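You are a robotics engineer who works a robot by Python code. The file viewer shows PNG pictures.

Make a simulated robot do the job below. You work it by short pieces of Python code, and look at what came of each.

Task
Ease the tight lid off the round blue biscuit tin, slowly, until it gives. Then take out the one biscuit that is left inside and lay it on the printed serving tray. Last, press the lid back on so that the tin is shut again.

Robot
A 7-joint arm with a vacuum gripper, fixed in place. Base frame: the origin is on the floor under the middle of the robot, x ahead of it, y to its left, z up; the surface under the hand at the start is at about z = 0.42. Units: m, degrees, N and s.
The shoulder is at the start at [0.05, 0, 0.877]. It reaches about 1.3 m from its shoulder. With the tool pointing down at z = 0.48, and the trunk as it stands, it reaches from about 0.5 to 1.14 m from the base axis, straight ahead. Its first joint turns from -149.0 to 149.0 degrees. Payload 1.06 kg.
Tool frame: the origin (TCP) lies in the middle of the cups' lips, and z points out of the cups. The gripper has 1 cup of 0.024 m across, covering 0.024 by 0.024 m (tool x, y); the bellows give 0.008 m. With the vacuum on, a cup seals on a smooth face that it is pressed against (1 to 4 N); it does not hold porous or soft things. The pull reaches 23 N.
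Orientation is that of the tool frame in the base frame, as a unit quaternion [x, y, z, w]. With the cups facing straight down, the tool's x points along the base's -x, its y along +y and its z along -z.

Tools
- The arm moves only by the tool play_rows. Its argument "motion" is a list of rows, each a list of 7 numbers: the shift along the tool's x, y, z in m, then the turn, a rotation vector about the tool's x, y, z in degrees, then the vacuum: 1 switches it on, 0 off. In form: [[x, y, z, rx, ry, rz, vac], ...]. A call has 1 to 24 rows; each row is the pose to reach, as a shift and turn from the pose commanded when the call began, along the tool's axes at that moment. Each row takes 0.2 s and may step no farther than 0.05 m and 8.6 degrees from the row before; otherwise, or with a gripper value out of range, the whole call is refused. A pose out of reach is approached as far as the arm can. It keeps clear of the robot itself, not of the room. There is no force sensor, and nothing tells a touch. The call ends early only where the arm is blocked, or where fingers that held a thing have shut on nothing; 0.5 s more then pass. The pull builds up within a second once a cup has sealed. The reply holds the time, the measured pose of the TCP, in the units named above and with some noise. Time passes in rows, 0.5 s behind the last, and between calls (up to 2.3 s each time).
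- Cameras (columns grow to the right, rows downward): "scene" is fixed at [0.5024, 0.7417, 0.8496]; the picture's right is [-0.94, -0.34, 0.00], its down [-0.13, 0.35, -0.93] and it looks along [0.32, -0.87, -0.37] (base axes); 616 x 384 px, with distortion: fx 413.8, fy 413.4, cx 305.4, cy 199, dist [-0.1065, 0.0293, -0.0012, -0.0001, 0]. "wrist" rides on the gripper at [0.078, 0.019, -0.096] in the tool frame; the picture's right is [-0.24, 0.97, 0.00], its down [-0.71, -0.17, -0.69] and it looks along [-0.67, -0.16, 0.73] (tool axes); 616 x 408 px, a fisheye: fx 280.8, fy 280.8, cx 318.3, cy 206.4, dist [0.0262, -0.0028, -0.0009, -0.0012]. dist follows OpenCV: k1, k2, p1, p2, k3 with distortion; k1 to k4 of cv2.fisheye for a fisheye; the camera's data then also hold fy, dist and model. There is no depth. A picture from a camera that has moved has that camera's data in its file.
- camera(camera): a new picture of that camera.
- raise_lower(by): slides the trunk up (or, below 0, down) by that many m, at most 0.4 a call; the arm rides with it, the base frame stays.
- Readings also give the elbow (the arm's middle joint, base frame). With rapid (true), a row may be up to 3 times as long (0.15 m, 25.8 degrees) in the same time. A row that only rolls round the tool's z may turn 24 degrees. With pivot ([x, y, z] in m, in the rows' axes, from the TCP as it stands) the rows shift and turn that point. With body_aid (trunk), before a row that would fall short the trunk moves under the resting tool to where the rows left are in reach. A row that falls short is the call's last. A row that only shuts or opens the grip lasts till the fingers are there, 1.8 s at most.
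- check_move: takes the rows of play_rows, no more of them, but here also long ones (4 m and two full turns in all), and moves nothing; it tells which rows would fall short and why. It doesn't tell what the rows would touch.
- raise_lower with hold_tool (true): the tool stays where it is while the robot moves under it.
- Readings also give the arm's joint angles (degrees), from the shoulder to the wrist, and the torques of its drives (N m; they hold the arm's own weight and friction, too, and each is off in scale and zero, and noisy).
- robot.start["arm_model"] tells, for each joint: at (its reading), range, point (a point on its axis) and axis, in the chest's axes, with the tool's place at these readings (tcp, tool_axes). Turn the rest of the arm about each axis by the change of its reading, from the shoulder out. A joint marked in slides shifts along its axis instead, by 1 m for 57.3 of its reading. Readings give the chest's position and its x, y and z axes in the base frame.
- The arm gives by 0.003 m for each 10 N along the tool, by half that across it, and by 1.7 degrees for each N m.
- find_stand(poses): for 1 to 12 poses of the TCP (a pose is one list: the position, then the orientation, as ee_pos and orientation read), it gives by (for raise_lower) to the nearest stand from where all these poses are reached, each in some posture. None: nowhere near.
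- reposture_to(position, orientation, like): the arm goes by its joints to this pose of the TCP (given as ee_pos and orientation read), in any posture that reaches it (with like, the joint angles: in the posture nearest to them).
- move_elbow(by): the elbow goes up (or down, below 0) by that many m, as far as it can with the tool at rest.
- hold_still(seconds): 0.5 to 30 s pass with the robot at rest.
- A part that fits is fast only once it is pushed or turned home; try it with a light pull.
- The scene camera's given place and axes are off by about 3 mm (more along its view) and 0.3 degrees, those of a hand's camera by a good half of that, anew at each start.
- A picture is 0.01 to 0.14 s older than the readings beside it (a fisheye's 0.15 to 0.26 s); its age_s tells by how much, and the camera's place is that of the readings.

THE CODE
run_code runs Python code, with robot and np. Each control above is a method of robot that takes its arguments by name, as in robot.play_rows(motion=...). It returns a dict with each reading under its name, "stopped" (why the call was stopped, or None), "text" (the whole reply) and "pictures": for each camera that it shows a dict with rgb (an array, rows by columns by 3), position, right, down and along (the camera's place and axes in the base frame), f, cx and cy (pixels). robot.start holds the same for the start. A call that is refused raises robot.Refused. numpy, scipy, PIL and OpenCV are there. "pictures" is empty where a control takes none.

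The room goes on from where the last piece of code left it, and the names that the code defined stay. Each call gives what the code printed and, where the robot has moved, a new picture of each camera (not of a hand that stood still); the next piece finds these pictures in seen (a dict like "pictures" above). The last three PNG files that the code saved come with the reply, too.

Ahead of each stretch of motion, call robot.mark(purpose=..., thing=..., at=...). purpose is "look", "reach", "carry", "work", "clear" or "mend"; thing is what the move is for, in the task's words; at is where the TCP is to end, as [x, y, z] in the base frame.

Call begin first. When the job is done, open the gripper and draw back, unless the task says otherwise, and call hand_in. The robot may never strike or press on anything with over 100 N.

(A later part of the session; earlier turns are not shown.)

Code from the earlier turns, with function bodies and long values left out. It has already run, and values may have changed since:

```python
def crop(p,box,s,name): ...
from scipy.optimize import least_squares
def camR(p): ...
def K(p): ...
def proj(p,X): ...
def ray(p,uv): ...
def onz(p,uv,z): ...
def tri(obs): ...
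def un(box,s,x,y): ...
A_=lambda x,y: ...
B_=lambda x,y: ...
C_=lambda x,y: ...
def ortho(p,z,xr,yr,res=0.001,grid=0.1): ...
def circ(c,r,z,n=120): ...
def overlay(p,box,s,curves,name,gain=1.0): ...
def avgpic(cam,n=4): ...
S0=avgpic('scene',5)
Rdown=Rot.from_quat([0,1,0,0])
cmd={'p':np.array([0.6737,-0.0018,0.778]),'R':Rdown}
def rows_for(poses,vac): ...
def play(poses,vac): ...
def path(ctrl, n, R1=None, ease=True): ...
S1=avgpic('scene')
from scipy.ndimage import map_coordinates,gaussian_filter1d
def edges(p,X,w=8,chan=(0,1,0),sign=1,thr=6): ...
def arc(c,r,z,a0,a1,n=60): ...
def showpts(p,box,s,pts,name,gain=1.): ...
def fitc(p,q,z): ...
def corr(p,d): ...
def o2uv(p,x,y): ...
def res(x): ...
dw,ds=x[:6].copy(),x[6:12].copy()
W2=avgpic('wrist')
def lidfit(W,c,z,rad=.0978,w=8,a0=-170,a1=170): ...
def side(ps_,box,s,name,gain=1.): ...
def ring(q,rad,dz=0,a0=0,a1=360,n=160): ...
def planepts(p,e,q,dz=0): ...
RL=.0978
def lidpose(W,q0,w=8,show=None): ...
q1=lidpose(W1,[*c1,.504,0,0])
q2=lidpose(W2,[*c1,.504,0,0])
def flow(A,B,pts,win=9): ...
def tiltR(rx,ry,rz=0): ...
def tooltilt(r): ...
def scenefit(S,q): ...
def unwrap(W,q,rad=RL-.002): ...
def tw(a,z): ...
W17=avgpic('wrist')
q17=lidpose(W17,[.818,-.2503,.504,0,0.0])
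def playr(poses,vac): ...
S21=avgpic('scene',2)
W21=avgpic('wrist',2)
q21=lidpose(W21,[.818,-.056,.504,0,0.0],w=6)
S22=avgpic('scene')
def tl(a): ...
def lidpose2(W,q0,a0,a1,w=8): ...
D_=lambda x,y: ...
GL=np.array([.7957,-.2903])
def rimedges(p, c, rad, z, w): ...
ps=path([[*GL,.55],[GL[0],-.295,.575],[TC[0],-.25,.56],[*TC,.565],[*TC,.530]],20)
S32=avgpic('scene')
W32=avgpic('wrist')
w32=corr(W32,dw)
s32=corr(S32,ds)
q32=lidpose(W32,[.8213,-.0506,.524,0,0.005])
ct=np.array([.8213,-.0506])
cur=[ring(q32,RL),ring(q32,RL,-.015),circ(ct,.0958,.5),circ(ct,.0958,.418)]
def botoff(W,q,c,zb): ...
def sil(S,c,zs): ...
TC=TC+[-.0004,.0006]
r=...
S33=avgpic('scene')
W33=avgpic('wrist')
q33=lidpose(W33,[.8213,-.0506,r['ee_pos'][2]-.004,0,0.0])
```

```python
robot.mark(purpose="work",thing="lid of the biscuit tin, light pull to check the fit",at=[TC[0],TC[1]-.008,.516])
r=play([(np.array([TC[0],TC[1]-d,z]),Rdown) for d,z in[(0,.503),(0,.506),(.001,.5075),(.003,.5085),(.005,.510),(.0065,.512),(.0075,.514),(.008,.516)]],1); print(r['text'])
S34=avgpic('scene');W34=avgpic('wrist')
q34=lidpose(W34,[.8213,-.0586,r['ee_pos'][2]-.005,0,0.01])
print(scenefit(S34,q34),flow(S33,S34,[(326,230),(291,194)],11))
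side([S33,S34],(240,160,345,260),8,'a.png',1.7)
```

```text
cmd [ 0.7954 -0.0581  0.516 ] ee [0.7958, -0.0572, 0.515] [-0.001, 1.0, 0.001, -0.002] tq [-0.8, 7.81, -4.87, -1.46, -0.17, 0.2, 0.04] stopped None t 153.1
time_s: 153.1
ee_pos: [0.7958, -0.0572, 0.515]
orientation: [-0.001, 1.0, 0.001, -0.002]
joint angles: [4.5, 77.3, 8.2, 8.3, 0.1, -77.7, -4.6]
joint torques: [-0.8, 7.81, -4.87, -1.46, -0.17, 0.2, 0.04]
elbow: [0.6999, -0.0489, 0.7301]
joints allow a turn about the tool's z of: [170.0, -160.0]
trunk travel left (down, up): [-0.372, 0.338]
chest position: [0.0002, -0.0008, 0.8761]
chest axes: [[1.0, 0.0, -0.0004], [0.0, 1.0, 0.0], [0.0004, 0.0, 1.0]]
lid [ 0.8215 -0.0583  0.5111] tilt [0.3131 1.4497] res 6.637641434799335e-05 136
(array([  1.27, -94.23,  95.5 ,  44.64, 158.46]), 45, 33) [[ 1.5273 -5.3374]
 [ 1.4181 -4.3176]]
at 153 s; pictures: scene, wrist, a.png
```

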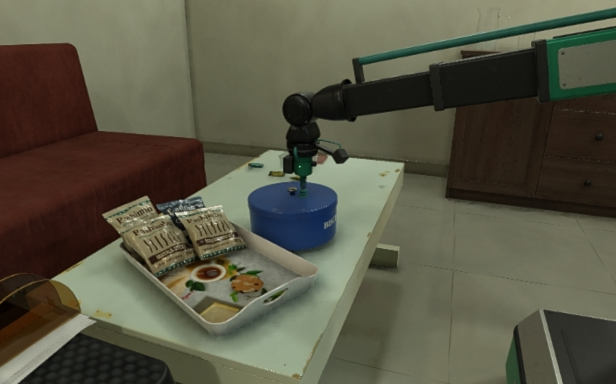

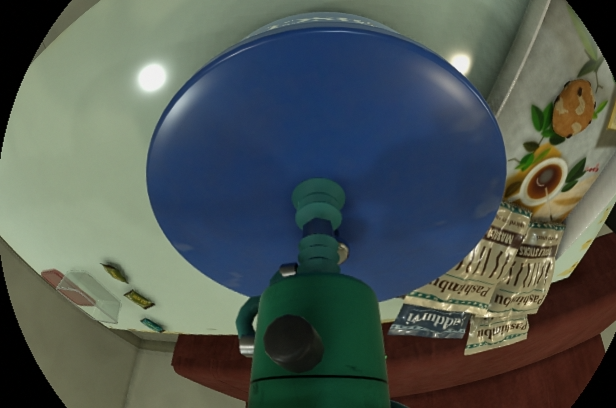

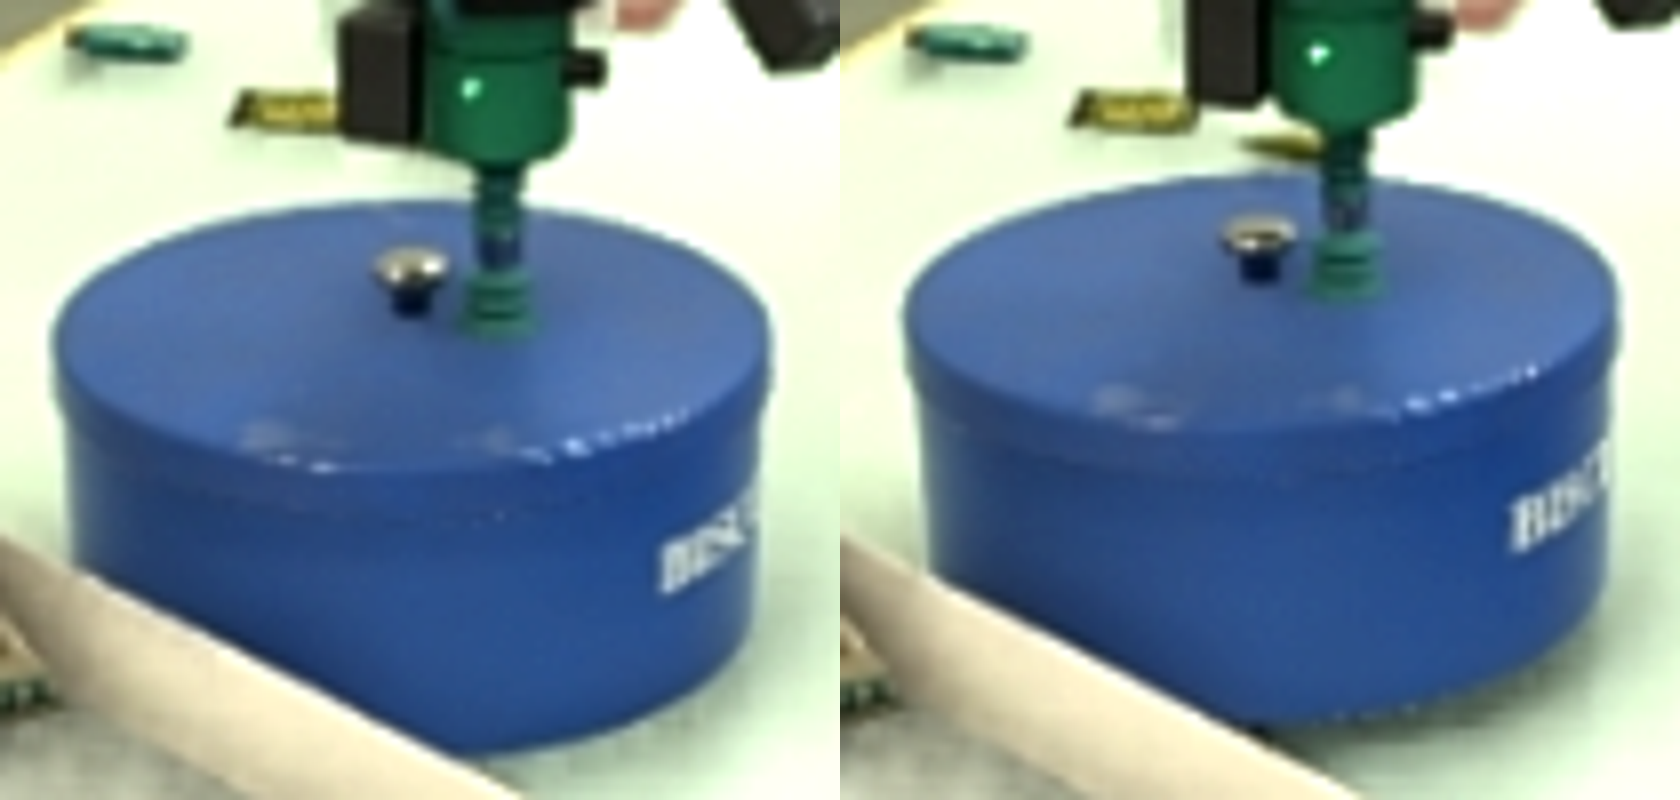

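```python
H=np.array([.7922,-.2498])
robot.mark(purpose="carry",thing="the shut biscuit tin, back to its place",at=[*H,.504])
r=play(path([[TC[0],-.09,.524],[*H,.526],[*H,.522],[*H,.504]],18),1)
robot.mark(purpose="clear",thing="the shut biscuit tin",at=[.75,-.235,.66])
r=play([(cmd['p'].copy(),Rdown)],0)
assert r['joint torques'][1]>12
r=play(path([[*H,.58],[.75,-.235,.66]],9),0); print(r['text'])
S35=avgpic('scene');W35=avgpic('wrist')
q35=lidpose(W35,[.818,-.25,.504,0,0.0],w=5)
print(scenefit(S35,q1),scenefit(S1,q1))
print(flow(S0,S35,[(320,168),(350,197),(209,272),(216,305),(150,240),(205,225),(256,166),(276,174),(310,158)],11))
side([S0,S35],(90,130,410,345),3,'a.png',1.3)
```

```text
cmd [ 0.7922 -0.2498  0.504 ] ee [0.7923, -0.2496, 0.5103] [-0.002, 1.0, -0.002, 0.004] tq [0.05, -1.15, -0.83, 1.88, -0.31, 0.35, 0.1] stopped None t 156.9
cmd [ 0.7922 -0.2498  0.504 ] ee [0.793, -0.2497, 0.5052] [-0.002, 1.0, 0.0, 0.002] tq [-0.32, 20.38, -7.99, -4.36, -0.3, 0.31, 0.03] stopped None t 157.7
cmd [ 0.75  -0.235  0.66 ] ee [0.7493, -0.2346, 0.6611] [-0.002, 1.0, 0.0, 0.001] tq [-0.64, 21.74, -1.48, -0.18, -0.14, 0.12, 0.0] stopped None t 159.9
time_s: 159.9
ee_pos: [0.7493, -0.2346, 0.6611]
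orientation: [-0.002, 1.0, 0.0, 0.001]
joint angles: [18.6, 88.2, 7.4, 7.4, 0.0, -88.1, -18.7]
joint torques: [-0.64, 21.74, -1.48, -0.18, -0.14, 0.12, 0.0]
elbow: [0.6537, -0.2011, 0.8577]
joints allow a turn about the tool's z of: [190.0, -150.0]
trunk travel left (down, up): [-0.372, 0.338]
chest position: [-0.0001, -0.0009, 0.877]
chest axes: [[1.0, 0.0, 0.0], [0.0, 1.0, 0.0], [0.0, 0.0, 1.0]]
lid [ 0.8167 -0.2482  0.5072] tilt [ 0.0324 -0.1742] res 9.337191787172489e-05 136
(array([  0.18, -86.95,  87.13,  43.75, 159.39]), 50, 50) (array([  0.13, -87.  ,  87.13,  43.9 , 159.61]), 50, 50)
[[-0.082  -0.0983]
 [-0.0546 -0.021 ]
 [-0.423   0.1287]
 [-0.8731  0.5579]
 [-0.6353  0.2116]
 [-0.5072  0.1853]
 [-0.0082 -0.0026]
 [-0.0079 -0.0002]
 [-0.0151 -0.0143]]
at 160 s; pictures: scene, wrist, a.png
```

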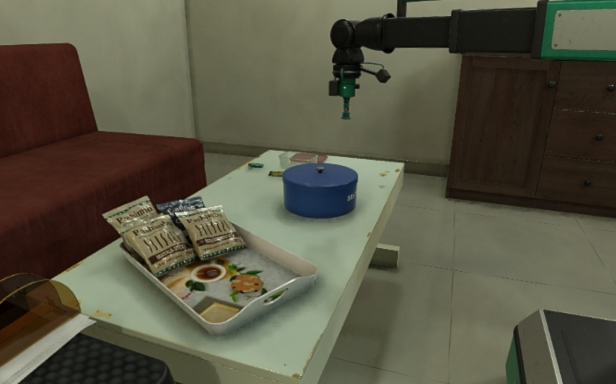

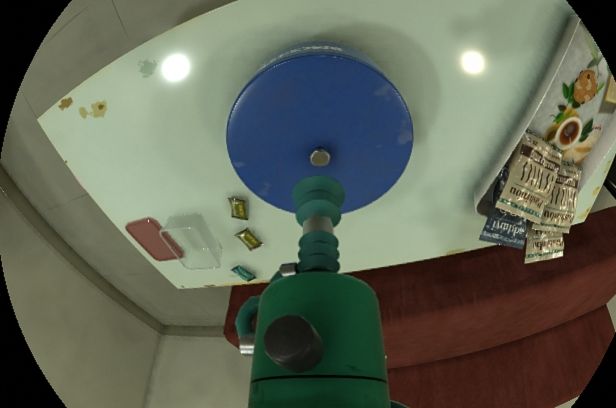

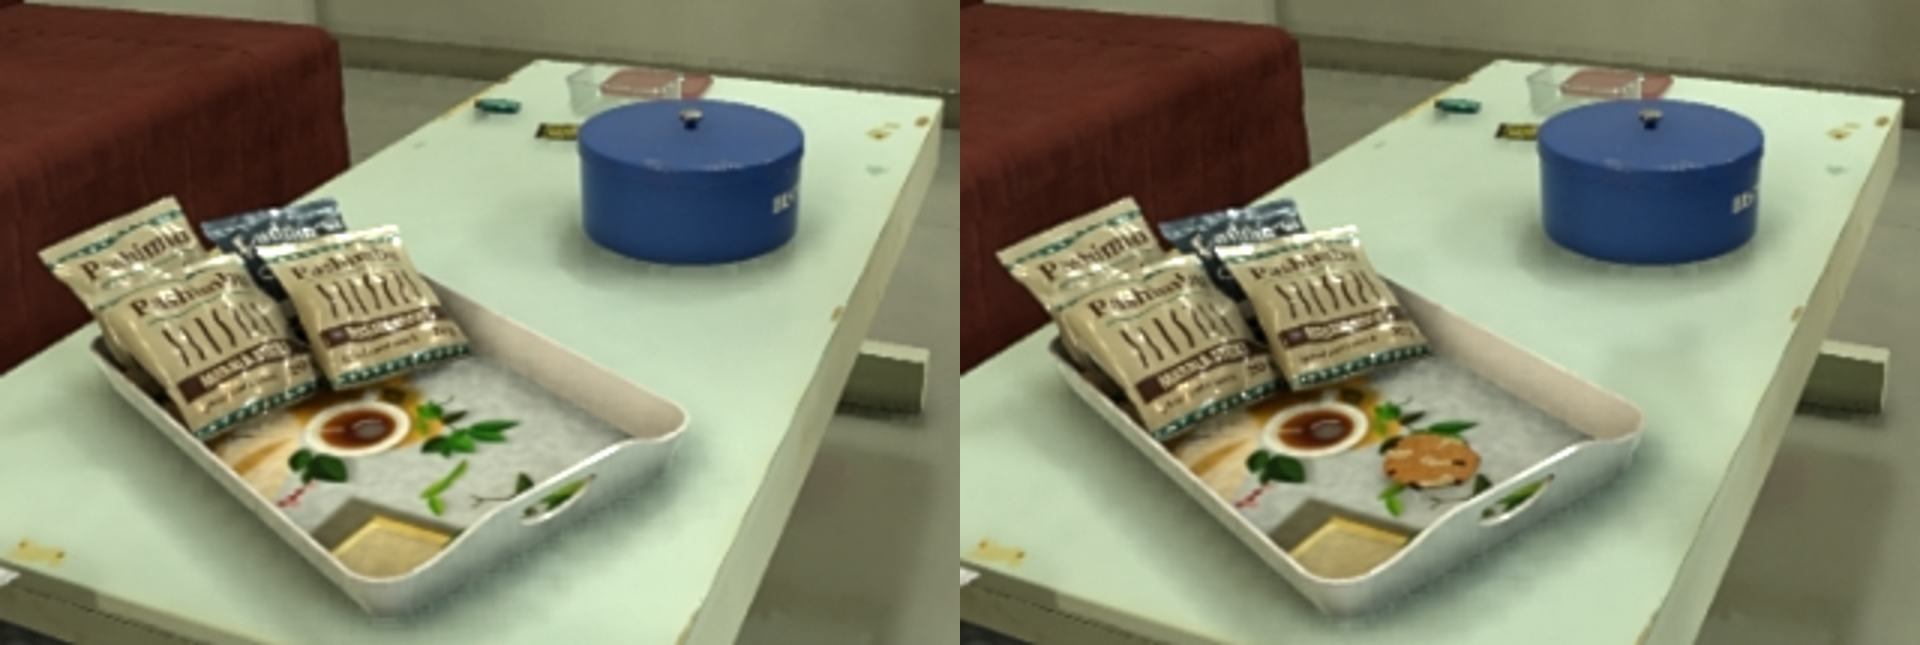

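Request:
hand_in()

```text
Handed in.
```

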